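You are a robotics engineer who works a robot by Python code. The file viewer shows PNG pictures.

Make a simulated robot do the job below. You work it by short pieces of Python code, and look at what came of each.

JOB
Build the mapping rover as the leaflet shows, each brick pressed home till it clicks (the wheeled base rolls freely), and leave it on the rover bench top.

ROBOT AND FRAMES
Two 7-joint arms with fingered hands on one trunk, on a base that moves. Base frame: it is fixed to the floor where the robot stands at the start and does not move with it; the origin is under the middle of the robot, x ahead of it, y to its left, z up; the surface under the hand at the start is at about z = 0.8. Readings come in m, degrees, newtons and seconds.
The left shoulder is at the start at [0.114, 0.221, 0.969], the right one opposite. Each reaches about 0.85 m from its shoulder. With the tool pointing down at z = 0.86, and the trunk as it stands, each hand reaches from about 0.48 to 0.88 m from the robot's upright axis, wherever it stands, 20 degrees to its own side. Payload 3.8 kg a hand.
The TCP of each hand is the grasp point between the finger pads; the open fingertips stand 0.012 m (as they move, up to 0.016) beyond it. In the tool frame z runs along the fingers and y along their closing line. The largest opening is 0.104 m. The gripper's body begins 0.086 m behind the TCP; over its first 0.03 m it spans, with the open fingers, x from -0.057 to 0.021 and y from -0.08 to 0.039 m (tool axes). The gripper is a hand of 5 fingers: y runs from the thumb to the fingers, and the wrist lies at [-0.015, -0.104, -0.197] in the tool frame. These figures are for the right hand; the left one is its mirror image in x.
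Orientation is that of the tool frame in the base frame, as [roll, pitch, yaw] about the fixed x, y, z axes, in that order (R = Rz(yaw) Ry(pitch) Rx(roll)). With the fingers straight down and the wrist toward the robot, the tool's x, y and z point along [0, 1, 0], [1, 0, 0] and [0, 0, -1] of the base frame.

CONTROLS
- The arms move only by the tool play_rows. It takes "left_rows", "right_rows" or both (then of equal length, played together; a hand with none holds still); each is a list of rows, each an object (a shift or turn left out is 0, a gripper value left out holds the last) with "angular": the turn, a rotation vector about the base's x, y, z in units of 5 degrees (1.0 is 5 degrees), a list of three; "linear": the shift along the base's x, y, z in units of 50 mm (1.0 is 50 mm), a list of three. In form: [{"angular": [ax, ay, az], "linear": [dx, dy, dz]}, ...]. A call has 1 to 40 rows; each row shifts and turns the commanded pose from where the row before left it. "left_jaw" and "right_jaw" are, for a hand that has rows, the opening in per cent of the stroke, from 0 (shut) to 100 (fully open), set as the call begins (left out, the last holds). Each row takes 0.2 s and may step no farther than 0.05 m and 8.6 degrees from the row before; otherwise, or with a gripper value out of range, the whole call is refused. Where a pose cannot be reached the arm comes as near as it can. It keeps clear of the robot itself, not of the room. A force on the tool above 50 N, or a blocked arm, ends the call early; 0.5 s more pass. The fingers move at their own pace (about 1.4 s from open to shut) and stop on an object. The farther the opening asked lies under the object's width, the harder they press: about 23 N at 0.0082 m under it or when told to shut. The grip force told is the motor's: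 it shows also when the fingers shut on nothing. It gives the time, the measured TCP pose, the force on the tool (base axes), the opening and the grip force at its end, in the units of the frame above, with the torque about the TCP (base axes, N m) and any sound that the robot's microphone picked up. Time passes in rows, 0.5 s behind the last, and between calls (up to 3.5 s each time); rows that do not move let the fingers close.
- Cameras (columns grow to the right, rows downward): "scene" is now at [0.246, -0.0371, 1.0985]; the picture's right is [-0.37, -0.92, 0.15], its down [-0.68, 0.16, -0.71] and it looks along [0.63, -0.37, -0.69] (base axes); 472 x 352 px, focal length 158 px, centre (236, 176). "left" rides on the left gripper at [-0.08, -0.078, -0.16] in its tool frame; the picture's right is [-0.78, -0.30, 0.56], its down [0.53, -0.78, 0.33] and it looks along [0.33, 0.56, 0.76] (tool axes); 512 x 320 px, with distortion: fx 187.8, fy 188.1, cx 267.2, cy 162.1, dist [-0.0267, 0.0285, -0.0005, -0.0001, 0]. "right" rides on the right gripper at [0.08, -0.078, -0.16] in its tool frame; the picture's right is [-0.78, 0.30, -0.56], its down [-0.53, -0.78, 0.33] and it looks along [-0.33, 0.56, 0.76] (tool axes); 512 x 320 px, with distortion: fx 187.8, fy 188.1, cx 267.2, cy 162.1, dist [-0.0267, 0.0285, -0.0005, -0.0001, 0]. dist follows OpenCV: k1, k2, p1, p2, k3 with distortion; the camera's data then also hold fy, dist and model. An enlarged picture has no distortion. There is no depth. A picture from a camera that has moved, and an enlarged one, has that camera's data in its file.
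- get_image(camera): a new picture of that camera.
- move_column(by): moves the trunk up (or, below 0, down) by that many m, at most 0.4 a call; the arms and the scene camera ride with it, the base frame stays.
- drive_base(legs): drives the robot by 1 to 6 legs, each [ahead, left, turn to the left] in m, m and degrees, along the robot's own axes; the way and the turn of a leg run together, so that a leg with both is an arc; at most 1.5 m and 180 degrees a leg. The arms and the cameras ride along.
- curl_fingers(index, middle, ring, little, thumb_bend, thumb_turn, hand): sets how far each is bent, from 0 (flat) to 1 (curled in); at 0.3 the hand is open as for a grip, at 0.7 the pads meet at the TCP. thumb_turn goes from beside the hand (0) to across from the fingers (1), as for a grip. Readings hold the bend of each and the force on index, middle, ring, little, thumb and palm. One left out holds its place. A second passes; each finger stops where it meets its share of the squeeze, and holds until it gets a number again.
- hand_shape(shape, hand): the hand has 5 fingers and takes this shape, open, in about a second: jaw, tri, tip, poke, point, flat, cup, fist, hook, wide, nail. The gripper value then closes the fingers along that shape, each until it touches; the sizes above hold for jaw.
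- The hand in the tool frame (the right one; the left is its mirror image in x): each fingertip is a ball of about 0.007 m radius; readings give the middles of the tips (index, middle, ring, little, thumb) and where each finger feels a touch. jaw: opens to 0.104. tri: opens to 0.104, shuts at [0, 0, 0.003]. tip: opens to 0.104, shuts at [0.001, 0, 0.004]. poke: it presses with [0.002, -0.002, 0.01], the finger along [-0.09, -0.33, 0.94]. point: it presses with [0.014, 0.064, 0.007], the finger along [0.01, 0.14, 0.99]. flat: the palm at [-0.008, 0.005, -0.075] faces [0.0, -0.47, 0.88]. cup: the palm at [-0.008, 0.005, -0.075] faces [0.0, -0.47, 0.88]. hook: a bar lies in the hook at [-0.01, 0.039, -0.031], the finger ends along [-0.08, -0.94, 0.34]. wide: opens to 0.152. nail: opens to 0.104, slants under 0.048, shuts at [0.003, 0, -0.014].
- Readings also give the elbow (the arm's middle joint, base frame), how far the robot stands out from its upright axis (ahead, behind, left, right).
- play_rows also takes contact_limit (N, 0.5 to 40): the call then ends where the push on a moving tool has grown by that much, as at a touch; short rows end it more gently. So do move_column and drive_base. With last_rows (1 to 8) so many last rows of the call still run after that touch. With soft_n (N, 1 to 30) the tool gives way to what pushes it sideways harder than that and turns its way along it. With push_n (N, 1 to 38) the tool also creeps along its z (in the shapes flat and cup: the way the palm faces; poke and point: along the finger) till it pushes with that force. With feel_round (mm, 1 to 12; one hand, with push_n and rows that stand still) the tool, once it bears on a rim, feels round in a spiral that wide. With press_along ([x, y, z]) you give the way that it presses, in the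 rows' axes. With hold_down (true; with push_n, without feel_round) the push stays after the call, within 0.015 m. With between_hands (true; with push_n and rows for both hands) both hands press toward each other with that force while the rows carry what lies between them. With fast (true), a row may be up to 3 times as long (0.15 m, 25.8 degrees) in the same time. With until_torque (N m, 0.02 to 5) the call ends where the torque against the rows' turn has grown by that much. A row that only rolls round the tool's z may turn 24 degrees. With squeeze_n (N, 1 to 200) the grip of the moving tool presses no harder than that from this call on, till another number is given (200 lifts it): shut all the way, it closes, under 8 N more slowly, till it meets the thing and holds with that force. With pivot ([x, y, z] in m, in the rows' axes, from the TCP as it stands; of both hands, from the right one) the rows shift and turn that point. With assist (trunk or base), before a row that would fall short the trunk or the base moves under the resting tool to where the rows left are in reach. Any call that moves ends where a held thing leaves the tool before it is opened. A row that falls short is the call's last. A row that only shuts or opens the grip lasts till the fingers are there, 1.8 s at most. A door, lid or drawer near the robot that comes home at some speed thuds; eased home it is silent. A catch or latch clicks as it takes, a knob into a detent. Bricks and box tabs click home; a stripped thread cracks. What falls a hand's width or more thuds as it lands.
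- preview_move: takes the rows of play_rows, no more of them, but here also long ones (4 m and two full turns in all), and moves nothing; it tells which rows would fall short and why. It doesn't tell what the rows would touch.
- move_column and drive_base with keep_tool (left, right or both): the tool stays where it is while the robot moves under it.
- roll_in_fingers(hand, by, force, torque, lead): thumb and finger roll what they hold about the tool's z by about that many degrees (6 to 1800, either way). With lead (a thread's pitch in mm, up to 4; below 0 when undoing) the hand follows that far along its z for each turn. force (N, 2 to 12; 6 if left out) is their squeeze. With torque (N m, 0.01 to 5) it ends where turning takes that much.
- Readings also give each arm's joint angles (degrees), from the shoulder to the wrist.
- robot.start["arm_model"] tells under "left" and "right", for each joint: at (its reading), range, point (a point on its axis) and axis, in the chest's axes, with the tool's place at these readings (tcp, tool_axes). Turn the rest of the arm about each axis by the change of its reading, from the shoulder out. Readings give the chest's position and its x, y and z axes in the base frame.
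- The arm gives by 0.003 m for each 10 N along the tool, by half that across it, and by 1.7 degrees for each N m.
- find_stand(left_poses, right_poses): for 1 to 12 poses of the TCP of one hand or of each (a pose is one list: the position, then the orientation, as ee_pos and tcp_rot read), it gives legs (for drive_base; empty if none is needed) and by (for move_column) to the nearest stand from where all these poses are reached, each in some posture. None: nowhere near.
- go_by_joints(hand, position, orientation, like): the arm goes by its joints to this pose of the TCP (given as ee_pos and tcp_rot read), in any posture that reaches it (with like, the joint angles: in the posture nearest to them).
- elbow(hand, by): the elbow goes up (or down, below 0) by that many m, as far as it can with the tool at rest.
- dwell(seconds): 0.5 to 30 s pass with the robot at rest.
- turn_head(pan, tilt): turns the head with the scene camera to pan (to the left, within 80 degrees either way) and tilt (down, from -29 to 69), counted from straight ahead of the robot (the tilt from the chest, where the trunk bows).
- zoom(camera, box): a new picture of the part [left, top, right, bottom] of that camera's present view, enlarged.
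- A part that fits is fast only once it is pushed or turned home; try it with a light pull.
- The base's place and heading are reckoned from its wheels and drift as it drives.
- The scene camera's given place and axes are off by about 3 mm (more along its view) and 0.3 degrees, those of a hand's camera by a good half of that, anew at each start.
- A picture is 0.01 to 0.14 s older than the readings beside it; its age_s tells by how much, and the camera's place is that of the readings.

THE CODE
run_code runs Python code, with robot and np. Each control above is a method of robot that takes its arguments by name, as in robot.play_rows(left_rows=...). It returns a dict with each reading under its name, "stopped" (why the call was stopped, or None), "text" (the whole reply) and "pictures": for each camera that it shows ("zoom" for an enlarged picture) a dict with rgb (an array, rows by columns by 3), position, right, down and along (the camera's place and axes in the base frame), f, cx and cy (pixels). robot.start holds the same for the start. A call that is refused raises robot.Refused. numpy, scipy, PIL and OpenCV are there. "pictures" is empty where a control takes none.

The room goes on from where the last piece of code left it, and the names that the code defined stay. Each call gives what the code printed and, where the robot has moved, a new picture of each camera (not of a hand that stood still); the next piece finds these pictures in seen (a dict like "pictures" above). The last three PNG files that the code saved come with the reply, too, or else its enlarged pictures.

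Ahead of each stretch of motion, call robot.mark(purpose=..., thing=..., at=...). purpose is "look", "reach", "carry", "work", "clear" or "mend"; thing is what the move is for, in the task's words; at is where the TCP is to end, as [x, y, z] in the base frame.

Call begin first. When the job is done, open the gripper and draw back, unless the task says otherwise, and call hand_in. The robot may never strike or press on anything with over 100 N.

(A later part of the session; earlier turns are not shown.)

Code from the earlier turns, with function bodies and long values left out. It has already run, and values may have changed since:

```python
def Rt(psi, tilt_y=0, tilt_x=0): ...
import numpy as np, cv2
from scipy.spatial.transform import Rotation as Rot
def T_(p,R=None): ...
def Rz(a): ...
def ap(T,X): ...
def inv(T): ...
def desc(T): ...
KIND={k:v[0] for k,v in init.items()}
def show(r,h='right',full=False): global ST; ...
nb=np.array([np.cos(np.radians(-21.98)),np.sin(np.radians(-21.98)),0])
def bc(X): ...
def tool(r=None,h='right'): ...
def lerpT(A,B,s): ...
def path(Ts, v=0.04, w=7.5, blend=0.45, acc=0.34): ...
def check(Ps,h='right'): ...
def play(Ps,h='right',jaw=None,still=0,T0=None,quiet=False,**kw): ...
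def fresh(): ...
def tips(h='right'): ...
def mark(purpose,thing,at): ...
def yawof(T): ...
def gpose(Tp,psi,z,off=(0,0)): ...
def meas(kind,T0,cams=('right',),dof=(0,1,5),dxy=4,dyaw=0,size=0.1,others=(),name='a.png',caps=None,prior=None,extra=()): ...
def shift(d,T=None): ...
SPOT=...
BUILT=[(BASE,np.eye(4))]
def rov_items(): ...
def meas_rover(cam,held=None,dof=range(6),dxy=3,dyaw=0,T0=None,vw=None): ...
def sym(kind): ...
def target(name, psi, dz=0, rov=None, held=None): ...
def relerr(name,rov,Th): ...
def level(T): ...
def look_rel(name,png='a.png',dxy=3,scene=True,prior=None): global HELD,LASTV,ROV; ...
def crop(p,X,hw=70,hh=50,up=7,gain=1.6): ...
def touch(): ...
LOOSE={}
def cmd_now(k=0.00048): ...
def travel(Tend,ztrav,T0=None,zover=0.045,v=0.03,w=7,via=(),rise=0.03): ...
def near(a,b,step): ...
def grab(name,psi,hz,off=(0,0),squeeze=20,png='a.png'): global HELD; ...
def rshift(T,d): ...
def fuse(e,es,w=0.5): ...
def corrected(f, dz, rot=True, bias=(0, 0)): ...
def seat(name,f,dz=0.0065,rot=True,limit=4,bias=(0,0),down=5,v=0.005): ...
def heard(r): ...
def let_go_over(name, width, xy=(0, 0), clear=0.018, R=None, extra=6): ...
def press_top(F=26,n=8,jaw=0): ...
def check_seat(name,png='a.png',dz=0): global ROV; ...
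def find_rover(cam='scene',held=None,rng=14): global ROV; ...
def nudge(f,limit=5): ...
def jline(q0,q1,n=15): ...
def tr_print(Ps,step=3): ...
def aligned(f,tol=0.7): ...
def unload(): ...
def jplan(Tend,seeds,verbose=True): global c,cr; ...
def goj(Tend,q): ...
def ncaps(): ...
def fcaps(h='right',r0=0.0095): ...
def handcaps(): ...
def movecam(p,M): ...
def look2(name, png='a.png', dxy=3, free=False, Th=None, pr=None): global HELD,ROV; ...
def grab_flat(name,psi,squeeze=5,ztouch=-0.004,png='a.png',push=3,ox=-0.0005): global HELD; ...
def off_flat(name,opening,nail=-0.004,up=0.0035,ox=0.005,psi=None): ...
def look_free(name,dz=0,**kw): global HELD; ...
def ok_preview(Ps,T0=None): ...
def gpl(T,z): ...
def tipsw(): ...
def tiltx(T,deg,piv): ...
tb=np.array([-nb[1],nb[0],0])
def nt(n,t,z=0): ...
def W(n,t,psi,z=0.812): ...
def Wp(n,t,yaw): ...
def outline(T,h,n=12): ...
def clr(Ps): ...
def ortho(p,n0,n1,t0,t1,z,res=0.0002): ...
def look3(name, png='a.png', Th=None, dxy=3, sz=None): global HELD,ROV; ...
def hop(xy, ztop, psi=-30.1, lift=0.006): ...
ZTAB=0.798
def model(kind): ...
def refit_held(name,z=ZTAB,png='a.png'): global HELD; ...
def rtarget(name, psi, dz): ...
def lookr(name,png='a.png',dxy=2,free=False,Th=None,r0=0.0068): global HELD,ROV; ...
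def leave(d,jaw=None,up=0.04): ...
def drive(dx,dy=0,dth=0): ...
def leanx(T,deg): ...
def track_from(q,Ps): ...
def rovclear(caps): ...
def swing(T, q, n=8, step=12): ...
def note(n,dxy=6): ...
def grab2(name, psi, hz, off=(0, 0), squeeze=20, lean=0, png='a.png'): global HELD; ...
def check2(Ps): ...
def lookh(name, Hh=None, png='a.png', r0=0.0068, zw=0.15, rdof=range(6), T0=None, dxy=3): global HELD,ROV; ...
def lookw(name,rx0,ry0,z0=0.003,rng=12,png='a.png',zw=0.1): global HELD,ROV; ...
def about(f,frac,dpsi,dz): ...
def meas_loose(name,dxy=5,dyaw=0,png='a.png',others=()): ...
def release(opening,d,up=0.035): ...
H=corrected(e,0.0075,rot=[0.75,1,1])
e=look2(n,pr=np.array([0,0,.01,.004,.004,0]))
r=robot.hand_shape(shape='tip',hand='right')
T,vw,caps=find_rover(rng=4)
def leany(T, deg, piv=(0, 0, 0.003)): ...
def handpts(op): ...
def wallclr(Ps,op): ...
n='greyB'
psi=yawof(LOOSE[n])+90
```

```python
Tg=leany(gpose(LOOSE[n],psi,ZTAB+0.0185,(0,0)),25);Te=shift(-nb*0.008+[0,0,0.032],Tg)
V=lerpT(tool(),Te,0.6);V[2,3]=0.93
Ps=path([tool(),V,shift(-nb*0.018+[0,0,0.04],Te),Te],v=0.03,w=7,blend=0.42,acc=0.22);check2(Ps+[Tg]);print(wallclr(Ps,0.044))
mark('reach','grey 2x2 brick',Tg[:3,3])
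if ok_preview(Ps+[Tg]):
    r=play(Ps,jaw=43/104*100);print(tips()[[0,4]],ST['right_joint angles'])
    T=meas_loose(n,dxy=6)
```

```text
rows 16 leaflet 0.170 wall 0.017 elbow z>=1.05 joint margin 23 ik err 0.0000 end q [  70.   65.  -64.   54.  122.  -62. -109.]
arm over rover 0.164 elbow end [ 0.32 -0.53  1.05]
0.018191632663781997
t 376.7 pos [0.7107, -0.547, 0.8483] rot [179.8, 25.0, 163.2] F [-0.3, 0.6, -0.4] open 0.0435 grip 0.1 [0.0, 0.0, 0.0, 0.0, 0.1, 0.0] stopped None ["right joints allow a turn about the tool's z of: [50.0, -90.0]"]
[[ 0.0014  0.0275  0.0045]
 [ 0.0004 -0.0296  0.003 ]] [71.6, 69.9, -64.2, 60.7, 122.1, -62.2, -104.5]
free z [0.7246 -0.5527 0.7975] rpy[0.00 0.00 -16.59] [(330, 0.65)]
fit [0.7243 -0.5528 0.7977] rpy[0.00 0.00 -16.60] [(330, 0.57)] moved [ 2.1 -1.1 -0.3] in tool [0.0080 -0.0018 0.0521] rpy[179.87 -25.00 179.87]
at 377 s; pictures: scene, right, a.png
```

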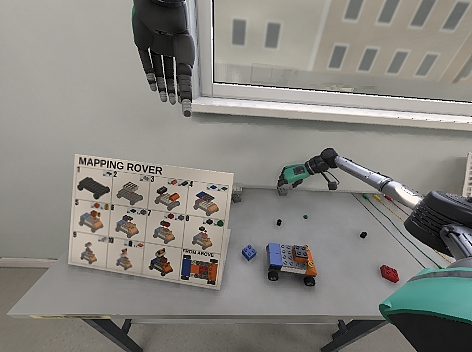

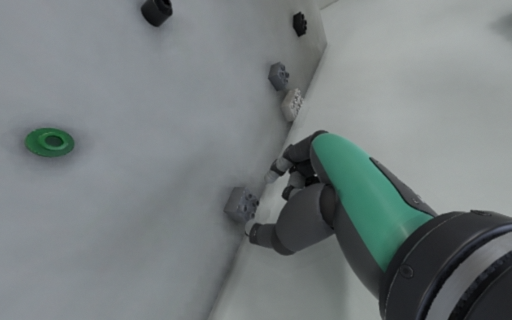

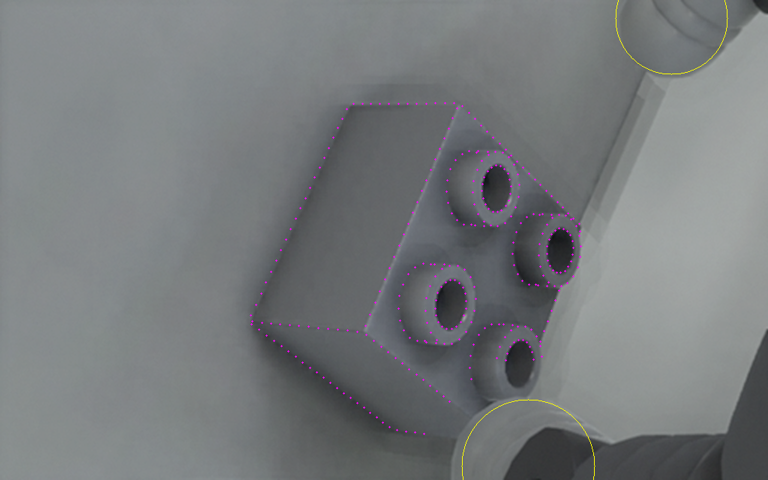

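```python
PIN=np.array([0.0008,-0.001,0.0037])
def pinchpose(P,psi,ly=0,lx=0):
    R=leany(leanx(T_([0,0,0],Rt(psi)),lx),ly)[:3,:3];return T_(np.array(P)-R@PIN,R)
psi=yawof(LOOSE[n])+90;P0=LOOSE[n][:3,3]+[0,0,0.0153];Tg=pinchpose(P0,psi,25,-1.5);print(wallclr([Tg],0.044))
r=play(path([tool(),shift([0,0,0.016]-nb*0.002,Tg),Tg],v=0.008,acc=0.45),contact_limit=4)
if not r['stopped']:
    d=Tg[:3,3]-tool()[:3,3];print('off by',np.round(d*1e3,1))
    r=play([shift(d*0.8)],jaw=0,squeeze_n=8,still=2);touch();print(tips()[[0,4]])
    fresh();HELD=inv(tool())@LOOSE[n];refit_held(n,LOOSE[n][2,3])
```

```text
0.007273276706664233
t 378.6 pos [0.7252, -0.5514, 0.8158] rot [178.6, 24.9, 162.7] F [-0.5, 0.3, 0.0] open 0.0435 grip 0.0 [0.0, 0.0, 0.0, 0.0, 0.0, 0.1] stopped None ["right joints allow a turn about the tool's z of: [50.0, -40.0]"]
off by [-1.4 -0.3  0.9]
t 379.7 pos [0.7244, -0.5543, 0.8182] rot [178.7, 25.0, 162.7] F [0.4, 0.5, -1.0] open 0.0273 grip 8.1 [2.8, 0.1, 0.1, 0.1, 2.7, 0.1] stopped None ["right joints allow a turn about the tool's z of: [50.0, -40.0]"]
['right_mean force: [-0.09, 0.46, 0.03]', 'right_torque: [-0.02, 0.05, 0.02]', 'right_touch: [[0.0003, 0.0161, 0.0039], -, -, -, [0.0001, -0.0167, 0.0036]]']
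[[ 0.0001  0.0209  0.0039]
 [ 0.0008 -0.0215  0.0033]]
in tool [0.0061 0.0005 0.0198] rpy[178.79 -24.45 -179.83] [(299, 0.61)]
at 380 s; pictures: scene, right, a.png
```

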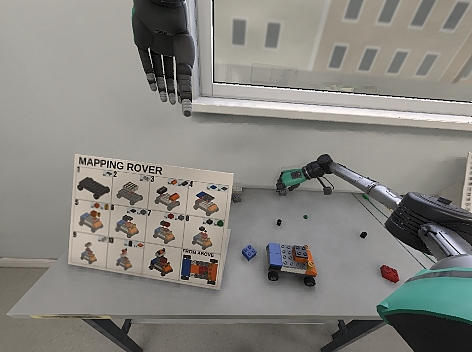

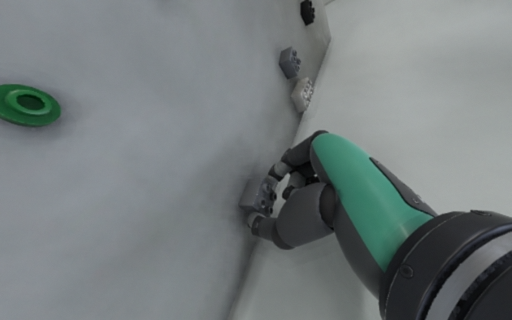

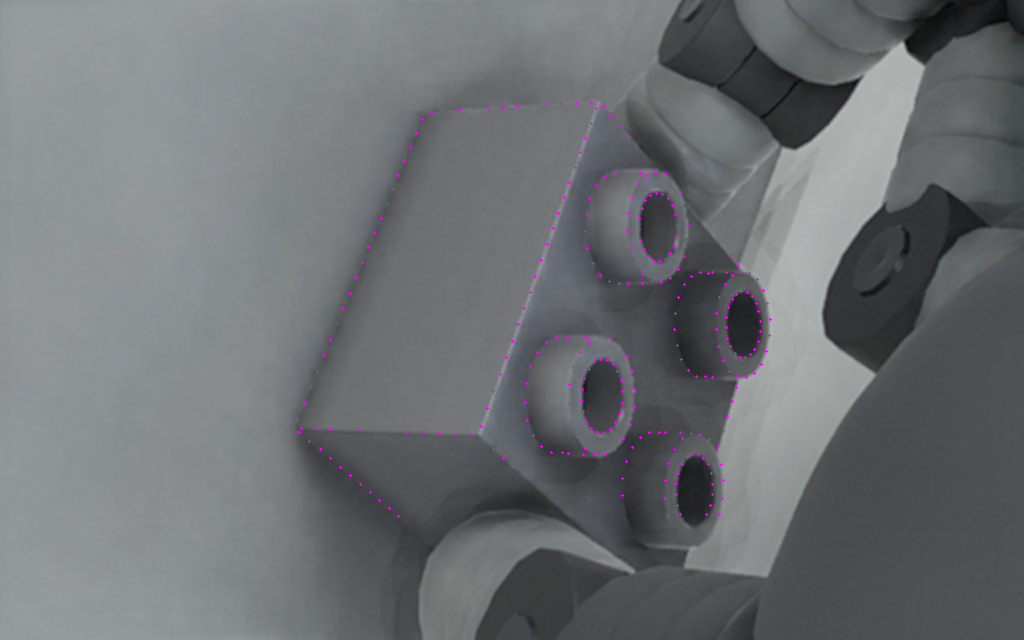

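```python
def drawout(name,dist,dz=-0.0008,dpsi=0,steps=7,side=0):
    global HELD
    T0=tool();pin=tips()[[0,4]].mean(0);P=ap(T0,pin);R1=leanx(T_([0,0,0],Rt(yawof(LOOSE[name]@T_([0,0,0],Rz(near(0,yawof(T0)-90-yawof(LOOSE[name]),90))))+dpsi)),-1)[:3,:3]
    Ps=[]
    for u in np.linspace(0,1,steps+1)[1:]:
        s=0.5-0.5*np.cos(np.pi*u);R=lerpT(T0,T_([0,0,0],R1),s**1.15)[:3,:3]
        Ps.append(T_(P-nb*dist*s+tb*side*s+[0,0,dz*min(1,3*u)]-R@pin,R))
    print('wall',round(wallclr(Ps,ST['right_opening']),4));check2(Ps)
    r=play(Ps,contact_limit=12) if False else play(Ps);touch()
    T=LOOSE[name].copy();T[:3,3]+=-nb*dist+tb*side;T=T@T_([0,0,0],Rz(dpsi));HELD=inv(tool())@T;return r
mark('carry','grey 2x2 brick',tool()[:3,3]-nb*0.04)
r=drawout(n,0.04)
fresh();Th,vw=meas(KIND[n],tool()@HELD,dof=range(6),dxy=4,dyaw=3,size=0.06,name='a.png',prior=np.array([0,0,.05,.003,.003,0]));HELD=inv(tool())@Th;print('in tool',desc(HELD),tips()[[0,4]])
```

```text
wall 0.0068
rows 7 leaflet 0.222 wall -0.000 elbow z>=1.05 joint margin 9 ik err 0.0023 end q [  85.   42.  -70.   11.  115.  -92. -108.]
arm over rover 0.131 elbow end [ 0.41 -0.45  1.07]
t 381.7 pos [0.6878, -0.5378, 0.8178] rot [178.7, 0.3, 163.4] F [0.2, -0.6, 2.1] open 0.0275 grip 8.1 [8.0, 0.1, 0.0, 0.0, 8.1, 0.0] stopped None ["right joints allow a turn about the tool's z of: [0.0, 0.0]"]
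['right_torque: [0.05, -0.05, 0.0]', 'right_touch: [[-0.0001, 0.0162, 0.0039], -, -, -, [-0.0008, -0.016, 0.0029]]']
fit [0.6865 -0.5371 0.7981] rpy[0.07 4.10 -16.39] [(322, 0.74)]
in tool [0.0016 -0.0001 0.0197] rpy[178.76 -4.40 179.89] [[-0.0001  0.0204  0.0043]
 [-0.0001 -0.0218  0.0029]]
at 382 s; pictures: scene, right, a.png
```

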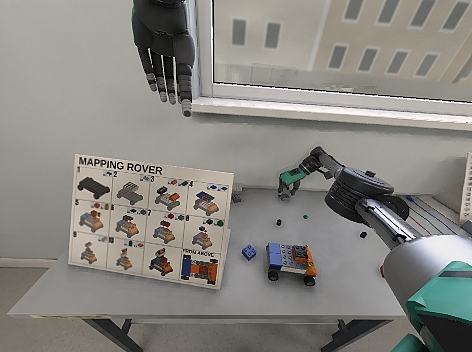

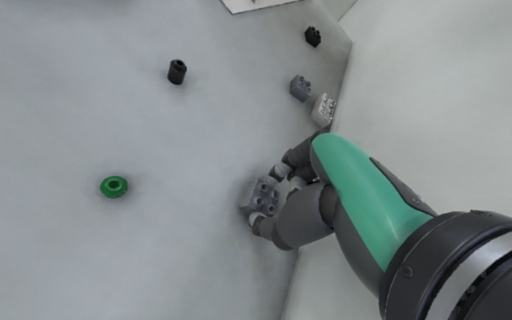

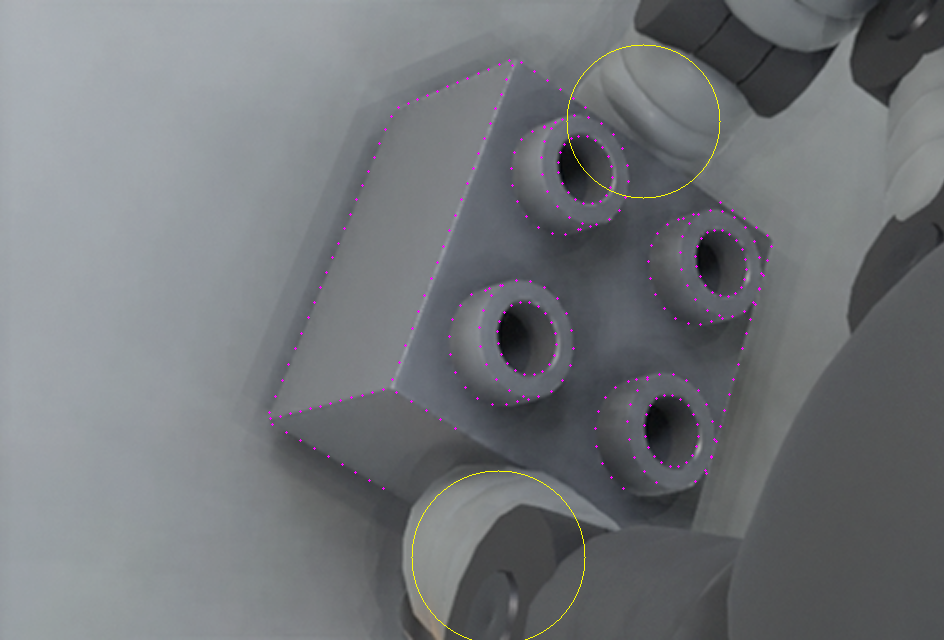

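```python
Te=target(n,-30,0.03);T0=tool();print(desc(Te))
M1=T_([0.565,-0.42,0.94],Rt(-15))
Ps1=path([T0,shift(-nb*0.012+[0,0,0.03],T0),shift([-0.05,0.035,0.10],lerpT(T0,T_(T0[:3,3],Rt(-15)),0.25)),M1],v=0.028,w=7.5,blend=0.42,acc=0.22)
Ps2=path([M1,shift([0.10,0,0.03],Te),shift([0.10,0,0],Te),shift([0.10,0,-0.03],Te)],v=0.02)
check2(Ps1);tr_print(Ps1+Ps2,3);print(ok_preview(Ps1+Ps2))
```

```text
[0.4432 -0.3417 0.9056] rpy[178.75 4.40 60.48]
rows 17 leaflet -0.051 wall -0.006 elbow z>=0.86 joint margin 0 ik err 1.4789 end q [ 109.   -8.  -20.    2.  153. -115. -172.]
arm over rover 0.133 elbow end [ 0.46 -0.22  1.19]
   [ 0.6816 -0.5353  0.8344] [ 102.   -6.  -79.    2.  108. -112. -150.] [ 0.4695 -0.2166  1.1306] 0.016
   [ 0.6518 -0.5137  0.8924] [  91.  -23.  -96.    2.   91. -115. -172.] [ 0.4352 -0.1328  1.0739] -0.048
   [ 0.623  -0.4855  0.9204] [  87.  -23.  -94.    2.   93. -115. -172.] [ 0.4314 -0.1327  1.0557] -0.046
   [ 0.5985 -0.4582  0.9298] [  54.  -23. -128.    2.   59.  -92. -172.] [ 0.3501 -0.1388  0.9189] -0.039
   [ 0.5755 -0.432   0.9368] [  -9.  -23.  -34.    2.  153.  -79. -172.] [ 0.119  -0.1457  0.8616] 0.117
   [ 0.565 -0.42   0.94 ] [ 109.   -8.  -20.    2.  153. -115. -172.] [ 0.4614 -0.2233  1.1916] 0.088
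   [ 0.5547 -0.383   0.9379] [ 108.   12.  -48.    2.  121. -115. -172.] [ 0.4669 -0.3151  1.1763] 0.06
   [ 0.5432 -0.3417  0.9141] [ 113.   97. -106.  144.   42.  -86. -172.] [ 0.1756 -0.5682  1.1076] 0.027
   [ 0.5432 -0.3417  0.8756] [  80.   97.  -81.  144.   43.  -80. -172.] [ 0.1805 -0.5683  1.1234] 0.012
True
at 382 s; pictures: scene
```

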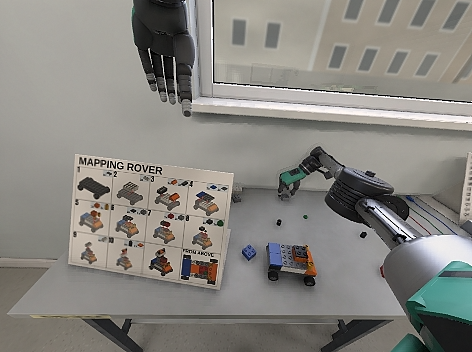

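```python
print(ST['right_joint angles'],ST['right_elbow'])
q=np.array(ST['right_joint angles']);q[3]=30
o=track_from(q,Ps1+Ps2)
for T,x in list(zip(Ps1+Ps2,o))[::2]: print(T[:3,3].round(3),x[0],x[1],x[2],x[4])
```

```text
[86.4, 40.7, -71.3, 7.5, 115.4, -93.2, -109.2] [0.4182, -0.4394, 1.0691]
[ 0.686 -0.537  0.823] [  83.   49.  -70.   24.  117.  -90. -102.] 0.0 0.253 [ 0.39 -0.48  1.07]
[ 0.675 -0.531  0.85 ] [ 81.  59. -69.  42. 118. -86. -92.] 0.0 0.291 [ 0.35 -0.51  1.07]
[ 0.652 -0.514  0.892] [ 79.  74. -68.  69. 120. -75. -70.] 0.0 0.282 [ 0.29 -0.55  1.09]
[ 0.632 -0.495  0.915] [ 79.  85. -68.  87. 116. -64. -49.] 0.0 0.249 [ 0.24 -0.56  1.11]
[ 0.615 -0.476  0.924] [ 78.  92. -69. 101. 106. -55. -26.] 0.0 0.208 [ 0.2  -0.57  1.12]
[ 0.599 -0.458  0.93 ] [ 78.  97. -68. 113.  92. -51.   2.] 0.0 0.168 [ 0.18 -0.57  1.13]
[ 0.583 -0.44   0.935] [ 77. 100. -67. 123.  76. -55.  29.] 0.0 0.132 [ 0.17 -0.57  1.14]
[ 0.57  -0.426  0.938] [ 77.  99. -65. 130.  67. -63.  48.] 0.0 0.107 [ 0.17 -0.57  1.14]
[ 0.565 -0.42   0.94 ] [ 78.  99. -65. 132.  65. -67.  56.] 0.0 0.097 [ 0.17 -0.57  1.14]
[ 0.56  -0.401  0.939] [ 77.  95. -64. 135.  60. -73.  63.] 0.0 0.077 [ 0.19 -0.57  1.13]
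[ 0.55  -0.365  0.936] [ 77.  87. -64. 139.  54. -88.  76.] 0.0 0.046 [ 0.23 -0.56  1.11]
[ 0.543 -0.342  0.914] [ 75.  80. -66. 141.  48. -95.  85.] 0.0 0.027 [ 0.26 -0.56  1.1 ]
[ 0.543 -0.342  0.882] [ 72.  80. -70. 140.  43. -92.  87.] 0.0 0.015 [ 0.26 -0.56  1.09]
at 382 s; pictures: none, as the robot has not moved
```

```python
mark('carry','grey 2x2 brick',Te[:3,3])
r=play([T0]+Ps1,jaw=0,squeeze_n=16);print(ST['right_joint angles']);touch()
r=drive(-0.112)
fresh();T,vw,caps=find_rover(rng=6);ROV=level(T)
Th,vw=meas(KIND[n],tool()@HELD,dof=range(6),dxy=2,size=0.06,name='b.png',prior=np.array([0,0,.1,.003,.003,0]));HELD=inv(tool())@Th;print('in tool',desc(HELD))
Te=target(n,-30,0.033)@T_([0,0,0]);Te=shift(ROV[:3,0]*-0.002,Te)
Ps=path([tool(),shift([0,0,0.028],Te),Te],v=0.02,acc=0.3);check2(Ps)
if ok_preview(Ps+[shift([0,0,-0.034],Te)]):
    r=play(Ps);print(ST['right_joint angles']);touch()
    e=look2(n,pr=np.array([0,0,.03,.004,.004,0]))
```

```text
t 385.7 pos [0.5653, -0.4211, 0.9394] rot [179.8, -0.3, 75.0] F [-0.1, 0.2, 0.3] open 0.0269 grip 16.2 [14.3, 0.1, 0.0, 0.0, 14.2, 0.0] stopped None ["right joints allow a turn about the tool's z of: [60.0, -210.0]"]
[73.8, 99.3, -61.4, 131.9, 65.1, -65.6, 55.5]
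['right_torque: [0.01, 0.01, 0.0]', 'right_touch: [[0.0009, 0.015, 0.0037], -, -, -, [0.0001, -0.0151, 0.0035]]']
t 387.5 pos [0.4511, -0.4228, 0.9388] rot [-179.9, -0.2, 75.1] F [0.4, -0.8, 0.2] open 0.0266 grip 16.3 [14.5, 0.0, 0.0, 0.0, 14.5, 0.1] stopped None []
[0.0059, -0.051, 0.1] [0.569, 0.329, 0.332, 0.583]
rover scene [0.4347 -0.3561 0.8298] rpy[-0.13 0.05 -119.44] [(2399, 0.83)] moved [ 0.8 -0.6 -0.5]
fit [0.4520 -0.4187 0.9190] rpy[-1.35 11.21 -106.06] [(303, 0.73)]
in tool [0.0041 -0.0001 0.0198] rpy[178.76 -11.01 -178.87]
rows 8 leaflet 0.103 wall 0.304 elbow z>=1.07 joint margin 8 ik err 0.0000 end q [  72.   72.  -64.  136.   45. -103.   80.]
arm over rover 0.172 elbow end [ 0.18 -0.54  1.07]
t 389.5 pos [0.443, -0.3395, 0.9078] rot [179.0, 11.1, 61.3] F [0.8, -0.2, 0.0] open 0.0266 grip 15.8 [14.5, 0.0, 0.0, 0.1, 14.7, 0.1] stopped None ["right joints allow a turn about the tool's z of: [90.0, -250.0]"]
[71.4, 71.3, -62.8, 135.7, 44.3, -104.0, 79.7]
['right_torque: [-0.01, 0.0, 0.0]', 'right_touch: [[0.0012, 0.016, 0.0037], -, -, -, [0.0012, -0.0158, 0.0027]]']
held [0.0041 -0.0007 0.0192] rpy[178.40 -10.83 -179.83] slid [-0.  -0.5 -0.7] | rover [0.4327 -0.3564 0.8294] rpy[-0.21 0.17 -119.46] [(1052, 0.74), (818, 0.84), (992, 0.84)] [(2134, 0.83)] scene-hand [2.  0.4 0.5]
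err hand [-3.87  0.54 32.6  -0.18 -0.48  0.87] [(311, 0.67)] 
err both [-4.3   0.13 33.14 -0.38 -0.45  0.78] [(311, 0.61), (83, 0.94)]
at 390 s; pictures: scene, right, left, b.png, a.png
```

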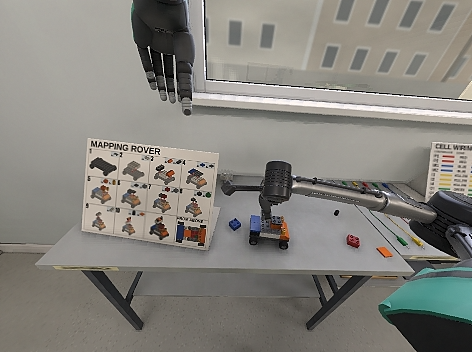

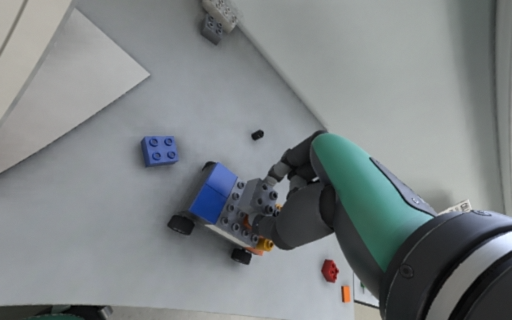

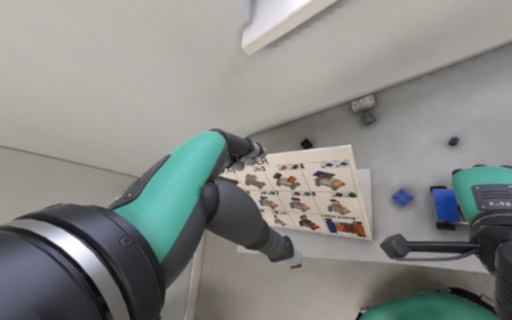

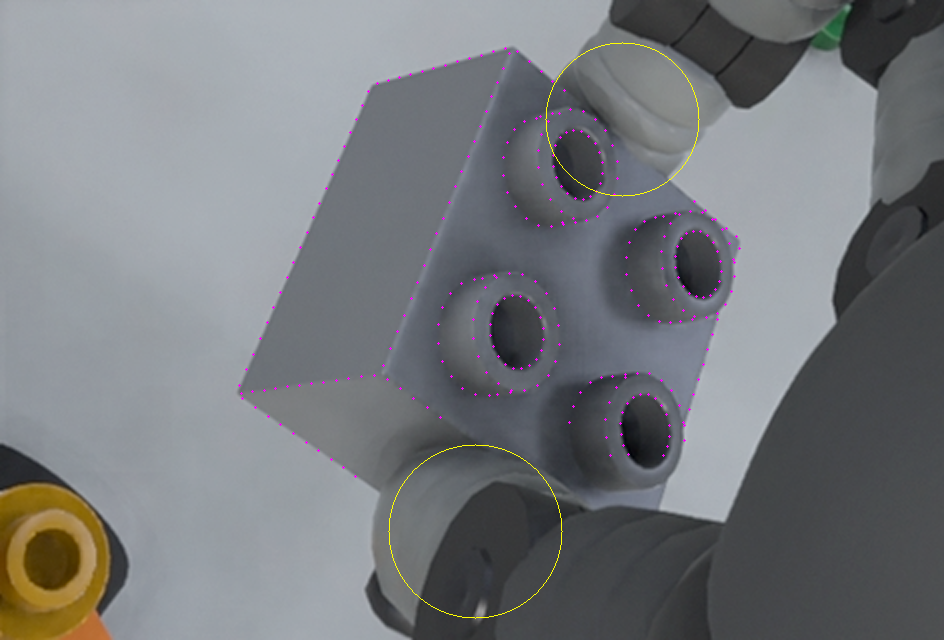

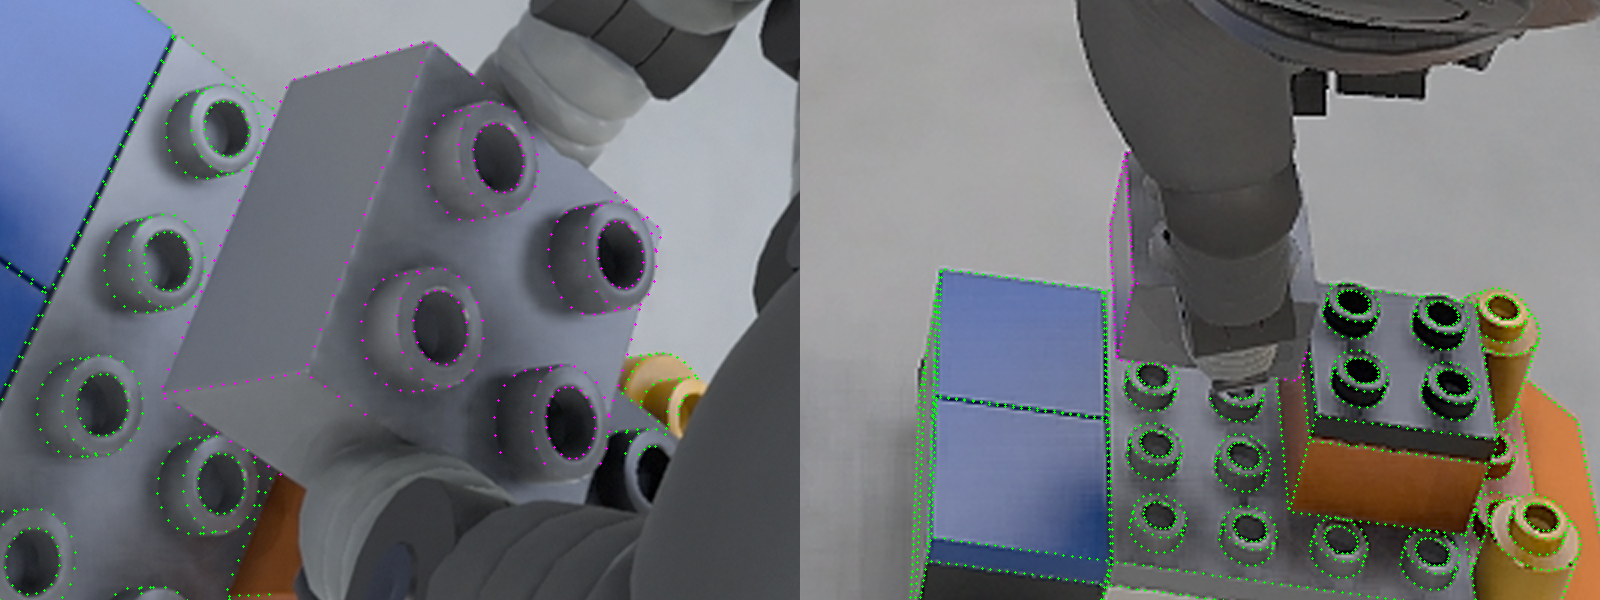

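```python
def seat2(name,f,gap=-1.4,ztop=0.028,dz=0.0065,limit=4,rot=True,bias=(0,0)):
    H0=corrected(f,min(ztop,f[2]*1e-3-0.002),rot,(gap,bias[1]));H1=corrected(f,dz+0.002,rot,(gap,bias[1]));H=corrected(f,dz,rot,bias)
    Ps=path([tool(),H0,H1,H],v=0.005,acc=0.6,blend=0.3)+[H]+[shift([0,0,-0.0015*i],H) for i in range(1,5)]
    r=play(Ps,contact_limit=limit);touch();return r
f=e.copy();f[0]=-4.1;f[1]=0.3
r=seat2(n,f,ztop=0.03)
e=look2(n,pr=np.array([0,0,.03,.004,.004,0]))
```

```text
t 392.7 pos [0.4407, -0.3424, 0.8787] rot [178.5, 10.6, 60.7] F [-0.1, -0.1, 1.5] open 0.0268 grip 15.5 [14.6, 0.1, 0.0, 0.1, 15.3, 0.0] stopped stopped in row 12 (right hand): the force on the tool changed by as much as was asked; the commanded pose now lies on the row's line, as far along as the tool got ["right joints allow a turn about the tool's z of: [20.0, -250.0]", "stopped in row 12 (right hand): the force on the tool changed by as much as was asked; the commanded pose now lies on the row's line, as far along as the tool got"]
['right_torque: [0.02, -0.03, -0.04]', 'right_touch: [[0.0006, 0.0162, 0.004], -, -, -, [0.0009, -0.0162, 0.0027]]']
held [0.0039 -0.0005 0.0193] rpy[178.50 -10.67 -179.63] slid [-0.2  0.2  0.1] | rover [0.4329 -0.3556 0.8304] rpy[-0.25 0.27 -119.49] [(840, 0.72), (401, 0.77), (613, 0.79)] [(1824, 0.82)] scene-hand [ 2.2  0.6 -0.2]
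err hand [ 0.43  0.37  2.79  0.34 -0.25  0.12] [(313, 0.73)] 
err both [ 0.26  0.23  2.98  0.29 -0.2   0.1 ] [(312, 0.74), (74, 0.76)]
at 393 s; pictures: scene, right, a.png
```

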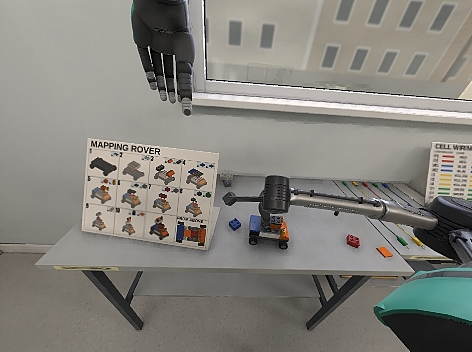

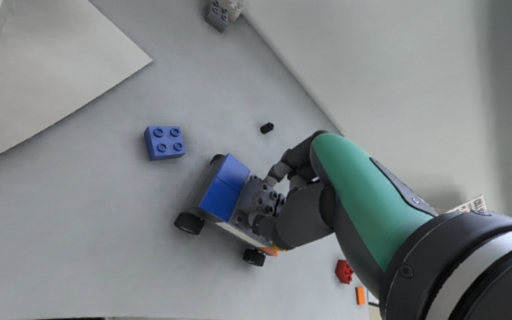

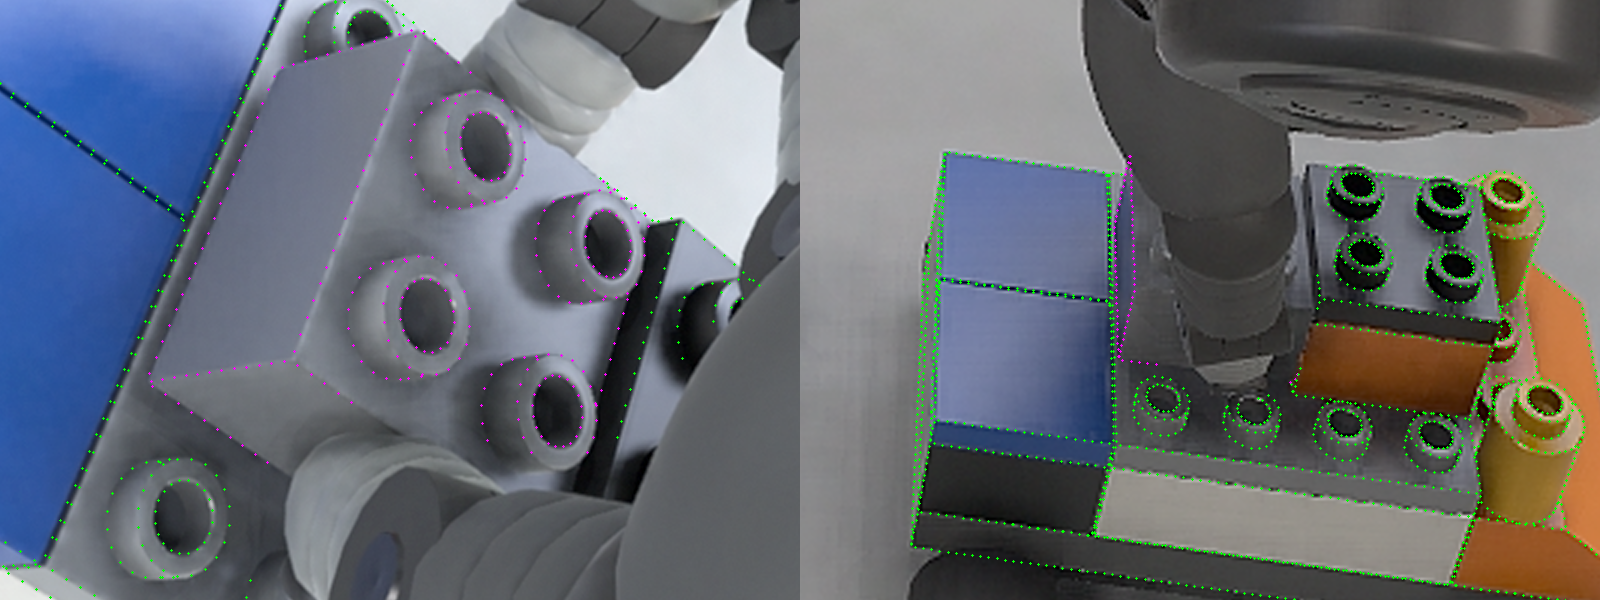

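```python
mark('work','grey 2x2 brick (press it home)',tool()[:3,3]-[0,0,0.003])
r=play([],still=7,jaw=0,squeeze_n=24,push_n=16,press_along=[0,0,-1]);touch();print(heard(r),tips()[[0,4]])
e=look2(n,pr=np.array([0,0,.01,.004,.004,0]))
```

```text
t 394.3 pos [0.4402, -0.3421, 0.8731] rot [178.2, 10.4, 60.6] F [-0.9, 0.6, 15.3] open 0.0252 grip 23.1 [23.0, 0.0, 0.0, 0.0, 26.9, 0.0] stopped None ["right joints allow a turn about the tool's z of: [20.0, -250.0]", 'heard: click']
['right_mean force: [-1.03, 0.47, 10.82]', 'right_torque: [0.03, 0.09, -0.05]', 'right_touch: [[0.0005, 0.0154, 0.0029], -, -, -, [-0.0011, -0.0167, 0.0031]]']
True [[-0.0003  0.0192  0.0039]
 [ 0.     -0.0199  0.0019]]
held [0.0026 -0.0004 0.0179] rpy[178.03 -10.29 -179.56] slid [-1.3  0.1 -1.3] | rover [0.4321 -0.3565 0.8293] rpy[-0.18 0.38 -119.47] [(819, 0.7), (419, 0.78), (604, 0.77)] [(1696, 0.81)] scene-hand [2.6 1.1 1.1]
err hand [ 0.01  0.01  0.05  0.05 -0.5  -0.06] [(299, 0.73)] 
err both [ 0.03  0.04  0.02  0.06 -0.48 -0.04] [(299, 0.74), (63, 0.41)]
at 394 s; pictures: scene, right, a.png
```

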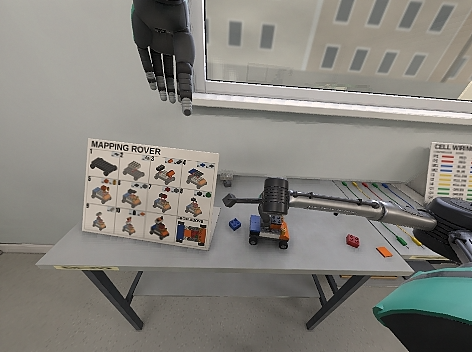

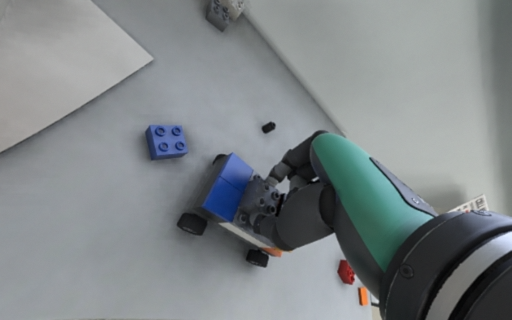

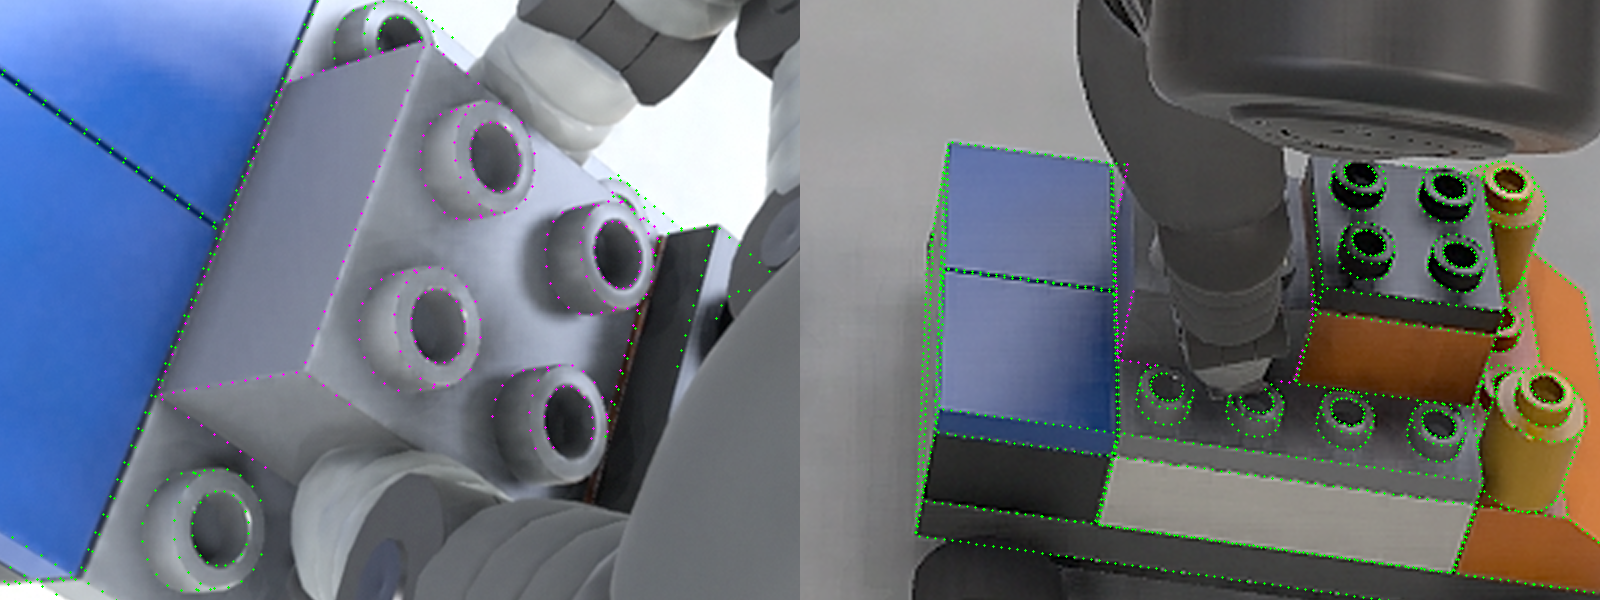

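```python
BUILT.append((KIND[n],SPOT[n]))
def unl():
    Tc=cmd_now();T0=tool()
    if ST['right_ft_force'][2]>3: play(path([Tc,shift([0,0,0.0002],T0)],v=0.005,acc=0.7),T0=Tc)
mark('clear','grey 2x2 brick',tool()[:3,3]+[0,0,0.06])
unl()
n='greyA';psi=yawof(LOOSE[n]);Tg=pinchpose(LOOSE[n][:3,3]+[0,0,0.0145],psi,0,-3);Te=shift([0,0,0.033],Tg);T0=tool()
V=T_([0.63,-0.405,0.935],Rt(-14))
Ps=[T0,T0]+path([T0,shift([0,0,0.06],T0),V,shift([-0.01,-0.012,0.05],Te),Te],v=0.028,w=7,blend=0.42,acc=0.22);check2(Ps+[Tg]);print(wallclr(Ps+[Tg],0.04),ok_preview(Ps+[Tg]));tr_print(Ps,4)
```

```text
t 395.2 pos [0.442, -0.3417, 0.8757] rot [178.4, 10.4, 60.8] F [-0.5, -0.1, 1.9] open 0.0243 grip 23.3 [21.5, 0.0, 0.0, 0.0, 22.1, 0.0] stopped None ["right joints allow a turn about the tool's z of: [20.0, -250.0]"]
rows 22 leaflet 0.041 wall 0.058 elbow z>=1.03 joint margin 8 ik err 0.0000 end q [ 77.  31. -63.  52.  49. -52.  27.]
arm over rover 0.078 elbow end [ 0.32 -0.4   1.03]
0.04508839117657894 True
   [ 0.442  -0.3417  0.8757] [  67.   72.  -65.  136.   39. -100.   82.] [ 0.1721 -0.5434  1.0638] 0.091
   [ 0.4421 -0.3417  0.9114] [  71.   72.  -62.  136.   44. -104.   80.] [ 0.1753 -0.5437  1.0723] 0.106
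   [ 0.5331 -0.3724  0.9354] [ 74.  70. -58. 118.  49. -89.  62.] [ 0.188  -0.5388  1.0754] 0.064
   [ 0.6385 -0.3903  0.929 ] [ 77.  58. -58.  92.  53. -74.  43.] [ 0.2362 -0.5085  1.0619] 0.045
   [ 0.731  -0.3458  0.8986] [ 81.  39. -60.  65.  51. -63.  29.] [ 0.302  -0.4391  1.0509] 0.053
   [ 0.7531 -0.3274  0.8492] [ 79.  33. -62.  55.  50. -56.  27.] [ 0.3169 -0.4083  1.0368] 0.068
at 395 s; pictures: scene
```

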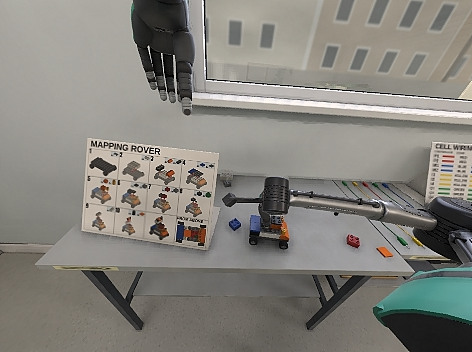

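```python
mark('reach','second grey 2x2 brick',Tg[:3,3])
r=play(Ps,jaw=41/104*100);print(tips()[[0,4]],ST['right_joint angles'])
T=meas_loose(n,dxy=6);note('whiteB');note('black22')
```

```text
t 400.6 pos [0.7528, -0.3282, 0.8455] rot [177.3, 0.3, 85.6] F [0.8, -0.3, 1.4] open 0.0417 grip 0.0 [0.0, 0.1, 0.0, 0.0, 0.1, 0.1] stopped None ["right joints allow a turn about the tool's z of: [60.0, -40.0]"]
[[ 0.0006  0.0274  0.0045]
 [-0.0004 -0.0288  0.0039]] [78.7, 32.5, -61.2, 55.4, 48.6, -56.7, 26.8]
free z [0.7522 -0.3282 0.7966] rpy[0.00 0.00 -4.12] [(330, 0.68)]
fit [0.7520 -0.3279 0.7972] rpy[0.00 0.00 -4.13] [(330, 0.62)] moved [-0.4 -1.4 -0.8] in tool [0.0005 -0.0031 0.0482] rpy[-179.69 -2.70 89.73]
whiteB [0.8080 -0.3444 0.7980] rpy[0.00 0.00 -112.14] [(454, 0.57)]
black22 [0.7990 -0.1253 0.7980] rpy[0.00 0.00 9.65] [(378, 0.56)]
at 401 s; pictures: scene, right, a.png
```

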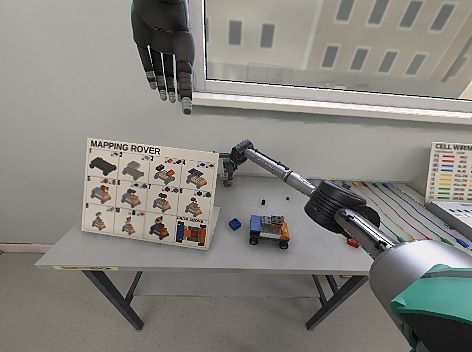

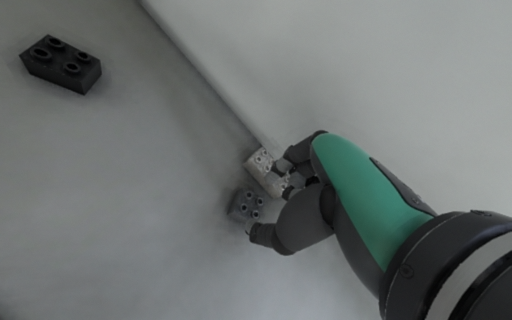

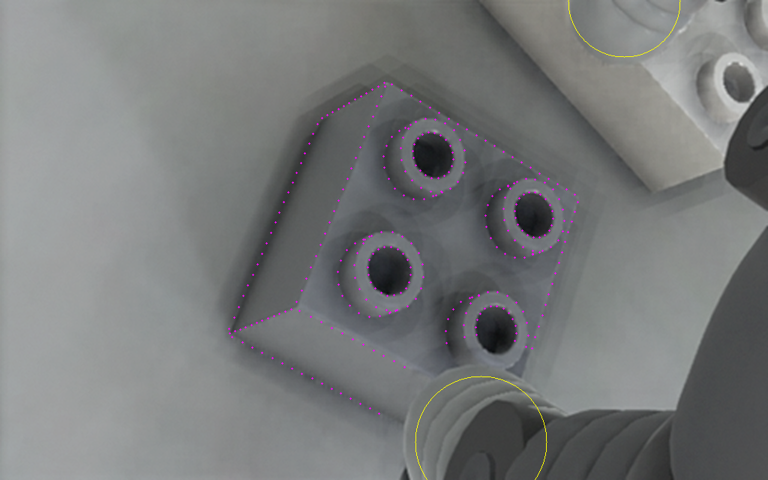

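```python
def grab3(name,psi,h,squeeze=16,lx=-2,ly=0,png='a.png',off=(0,0,0)):
    global HELD
    Tg=pinchpose(LOOSE[name][:3,3]+[0,0,h]+np.array(off),psi,ly,lx)
    r=play(path([tool(),shift([0,0,0.016],Tg),Tg],v=0.008,acc=0.45),contact_limit=4)
    if r['stopped']: return False
    d=Tg[:3,3]-tool()[:3,3];print('off by',np.round(d*1e3,1))
    r=play([shift(d*0.6)] if np.abs(d).max()>0.001 else [tool()],jaw=0,squeeze_n=squeeze,still=2);touch();print(tips()[[0,4]])
    fresh();HELD=inv(tool())@LOOSE[name];refit_held(name,LOOSE[name][2,3],png);return True
ok=grab3(n,yawof(LOOSE[n]),0.014,lx=-2)
```

```text
t 402.5 pos [0.7518, -0.3274, 0.8149] rot [177.7, 0.1, 86.0] F [0.1, 0.0, 0.8] open 0.0417 grip 0.1 [0.0, 0.0, 0.0, 0.1, 0.1, 0.0] stopped None ["right joints allow a turn about the tool's z of: [50.0, -30.0]"]
off by [ 1.  -1.4  0. ]
t 404.0 pos [0.7537, -0.3298, 0.8153] rot [177.7, 0.1, 86.0] F [0.4, 0.2, -0.6] open 0.0275 grip 16.4 [14.3, 0.0, 0.0, 0.0, 14.4, 0.0] stopped None ["right joints allow a turn about the tool's z of: [50.0, -30.0]"]
['right_mean force: [-0.22, 0.01, 0.26]', 'right_torque: [0.03, -0.02, 0.04]', 'right_touch: [[0.0001, 0.0153, 0.0029], -, -, -, [0.0, -0.0175, 0.0034]]']
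[[ 0.      0.0188  0.0029]
 [ 0.0001 -0.0228  0.003 ]]
in tool [0.0011 -0.0013 0.0181] rpy[179.99 -1.13 90.16] [(329, 0.58)]
at 404 s; pictures: scene, right, a.png
```

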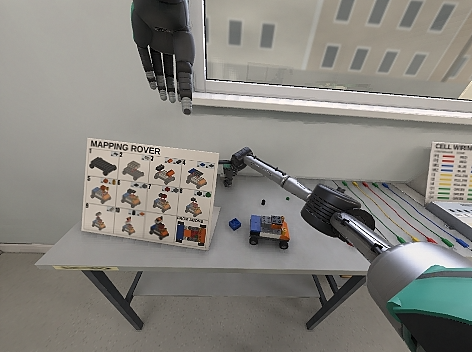

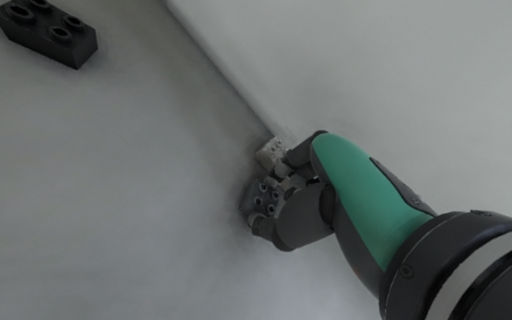

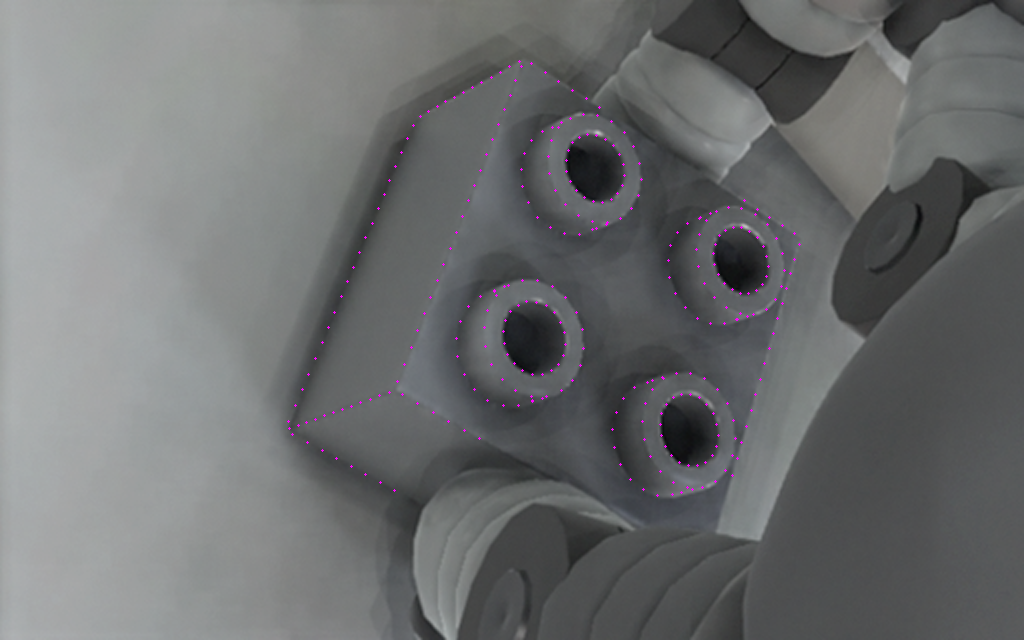

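```python
def grab3(name,psi,h,squeeze=16,lx=-2,ly=0,png='a.png',off=(0,0,0)):
    global HELD
    Tg=pinchpose(LOOSE[name][:3,3]+[0,0,h]+np.array(off),psi,ly,lx)
    r=play(path([tool(),shift([0,0,0.016],Tg),Tg],v=0.008,acc=0.45),contact_limit=4)
    if r['stopped']: return False
    d=Tg[:3,3]-tool()[:3,3];print('off by',np.round(d*1e3,1))
    r=play([shift(d*0.25)] if np.abs(d).max()>0.0015 else [tool()],jaw=0,squeeze_n=squeeze,still=2);touch();print(tips()[[0,4]])
    fresh();HELD=inv(tool())@LOOSE[name];refit_held(name,LOOSE[name][2,3],png);return True
T,vw,caps=find_rover(rng=4);ROV=level(T)
Te=shift(ROV[:3,0]*-0.001,target(n,-30,0.016));T0=tool()
V=T_([0.63,-0.405,0.95],Rt(-16))
Ps=path([T0,shift([-0.006,-0.008,0.09],T0),V,shift([0,0,0.045],Te),Te],v=0.028,w=7,blend=0.42,acc=0.22);check2(Ps)
mark('carry','second grey 2x2 brick',Te[:3,3])
if ok_preview(Ps+[shift([0,0,-0.017],Te)]):
    r=play(Ps);print(ST['right_joint angles']);touch()
    e=look2(n,pr=np.array([0,0,.03,.004,.004,0]))
```

```text
rover scene [0.4342 -0.3562 0.8304] rpy[-0.10 0.06 -119.48] [(2397, 0.82)] moved [-1.3  1.6  1.2]
rows 20 leaflet 0.045 wall 0.056 elbow z>=1.03 joint margin 5 ik err 0.0000 end q [ 65.  81. -56. 139.  48. -90.  85.]
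arm over rover 0.080 elbow end [ 0.13 -0.56  1.09]
t 408.4 pos [0.4413, -0.3426, 0.9091] rot [179.3, -0.2, 60.9] F [-0.1, -0.1, 0.1] open 0.0271 grip 16.7 [14.2, 0.0, 0.1, 0.1, 14.2, 0.0] stopped None ["right joints allow a turn about the tool's z of: [30.0, -250.0]"]
[63.2, 81.6, -54.8, 139.1, 48.1, -89.0, 84.5]
['right_torque: [0.0, 0.01, -0.01]', 'right_touch: [[0.0003, 0.0153, 0.0027], -, -, -, [0.0007, -0.0173, 0.0033]]']
held [0.0009 -0.0009 0.0184] rpy[179.78 -0.96 90.29] slid [-0.2  0.4  0.3] | rover [0.4320 -0.3567 0.8290] rpy[-0.20 0.05 -119.45] [(942, 0.67), (549, 0.78), (822, 0.75)] [(2056, 0.8)] scene-hand [2.3 0.3 1.2]
err hand [-1.9   0.27 16.91 -0.09 -0.08  0.04] [(329, 0.75)] 
err both [-1.9   0.29 16.88 -0.06 -0.06  0.06] [(328, 0.75), (162, 0.89)]
at 408 s; pictures: scene, right, a.png
```

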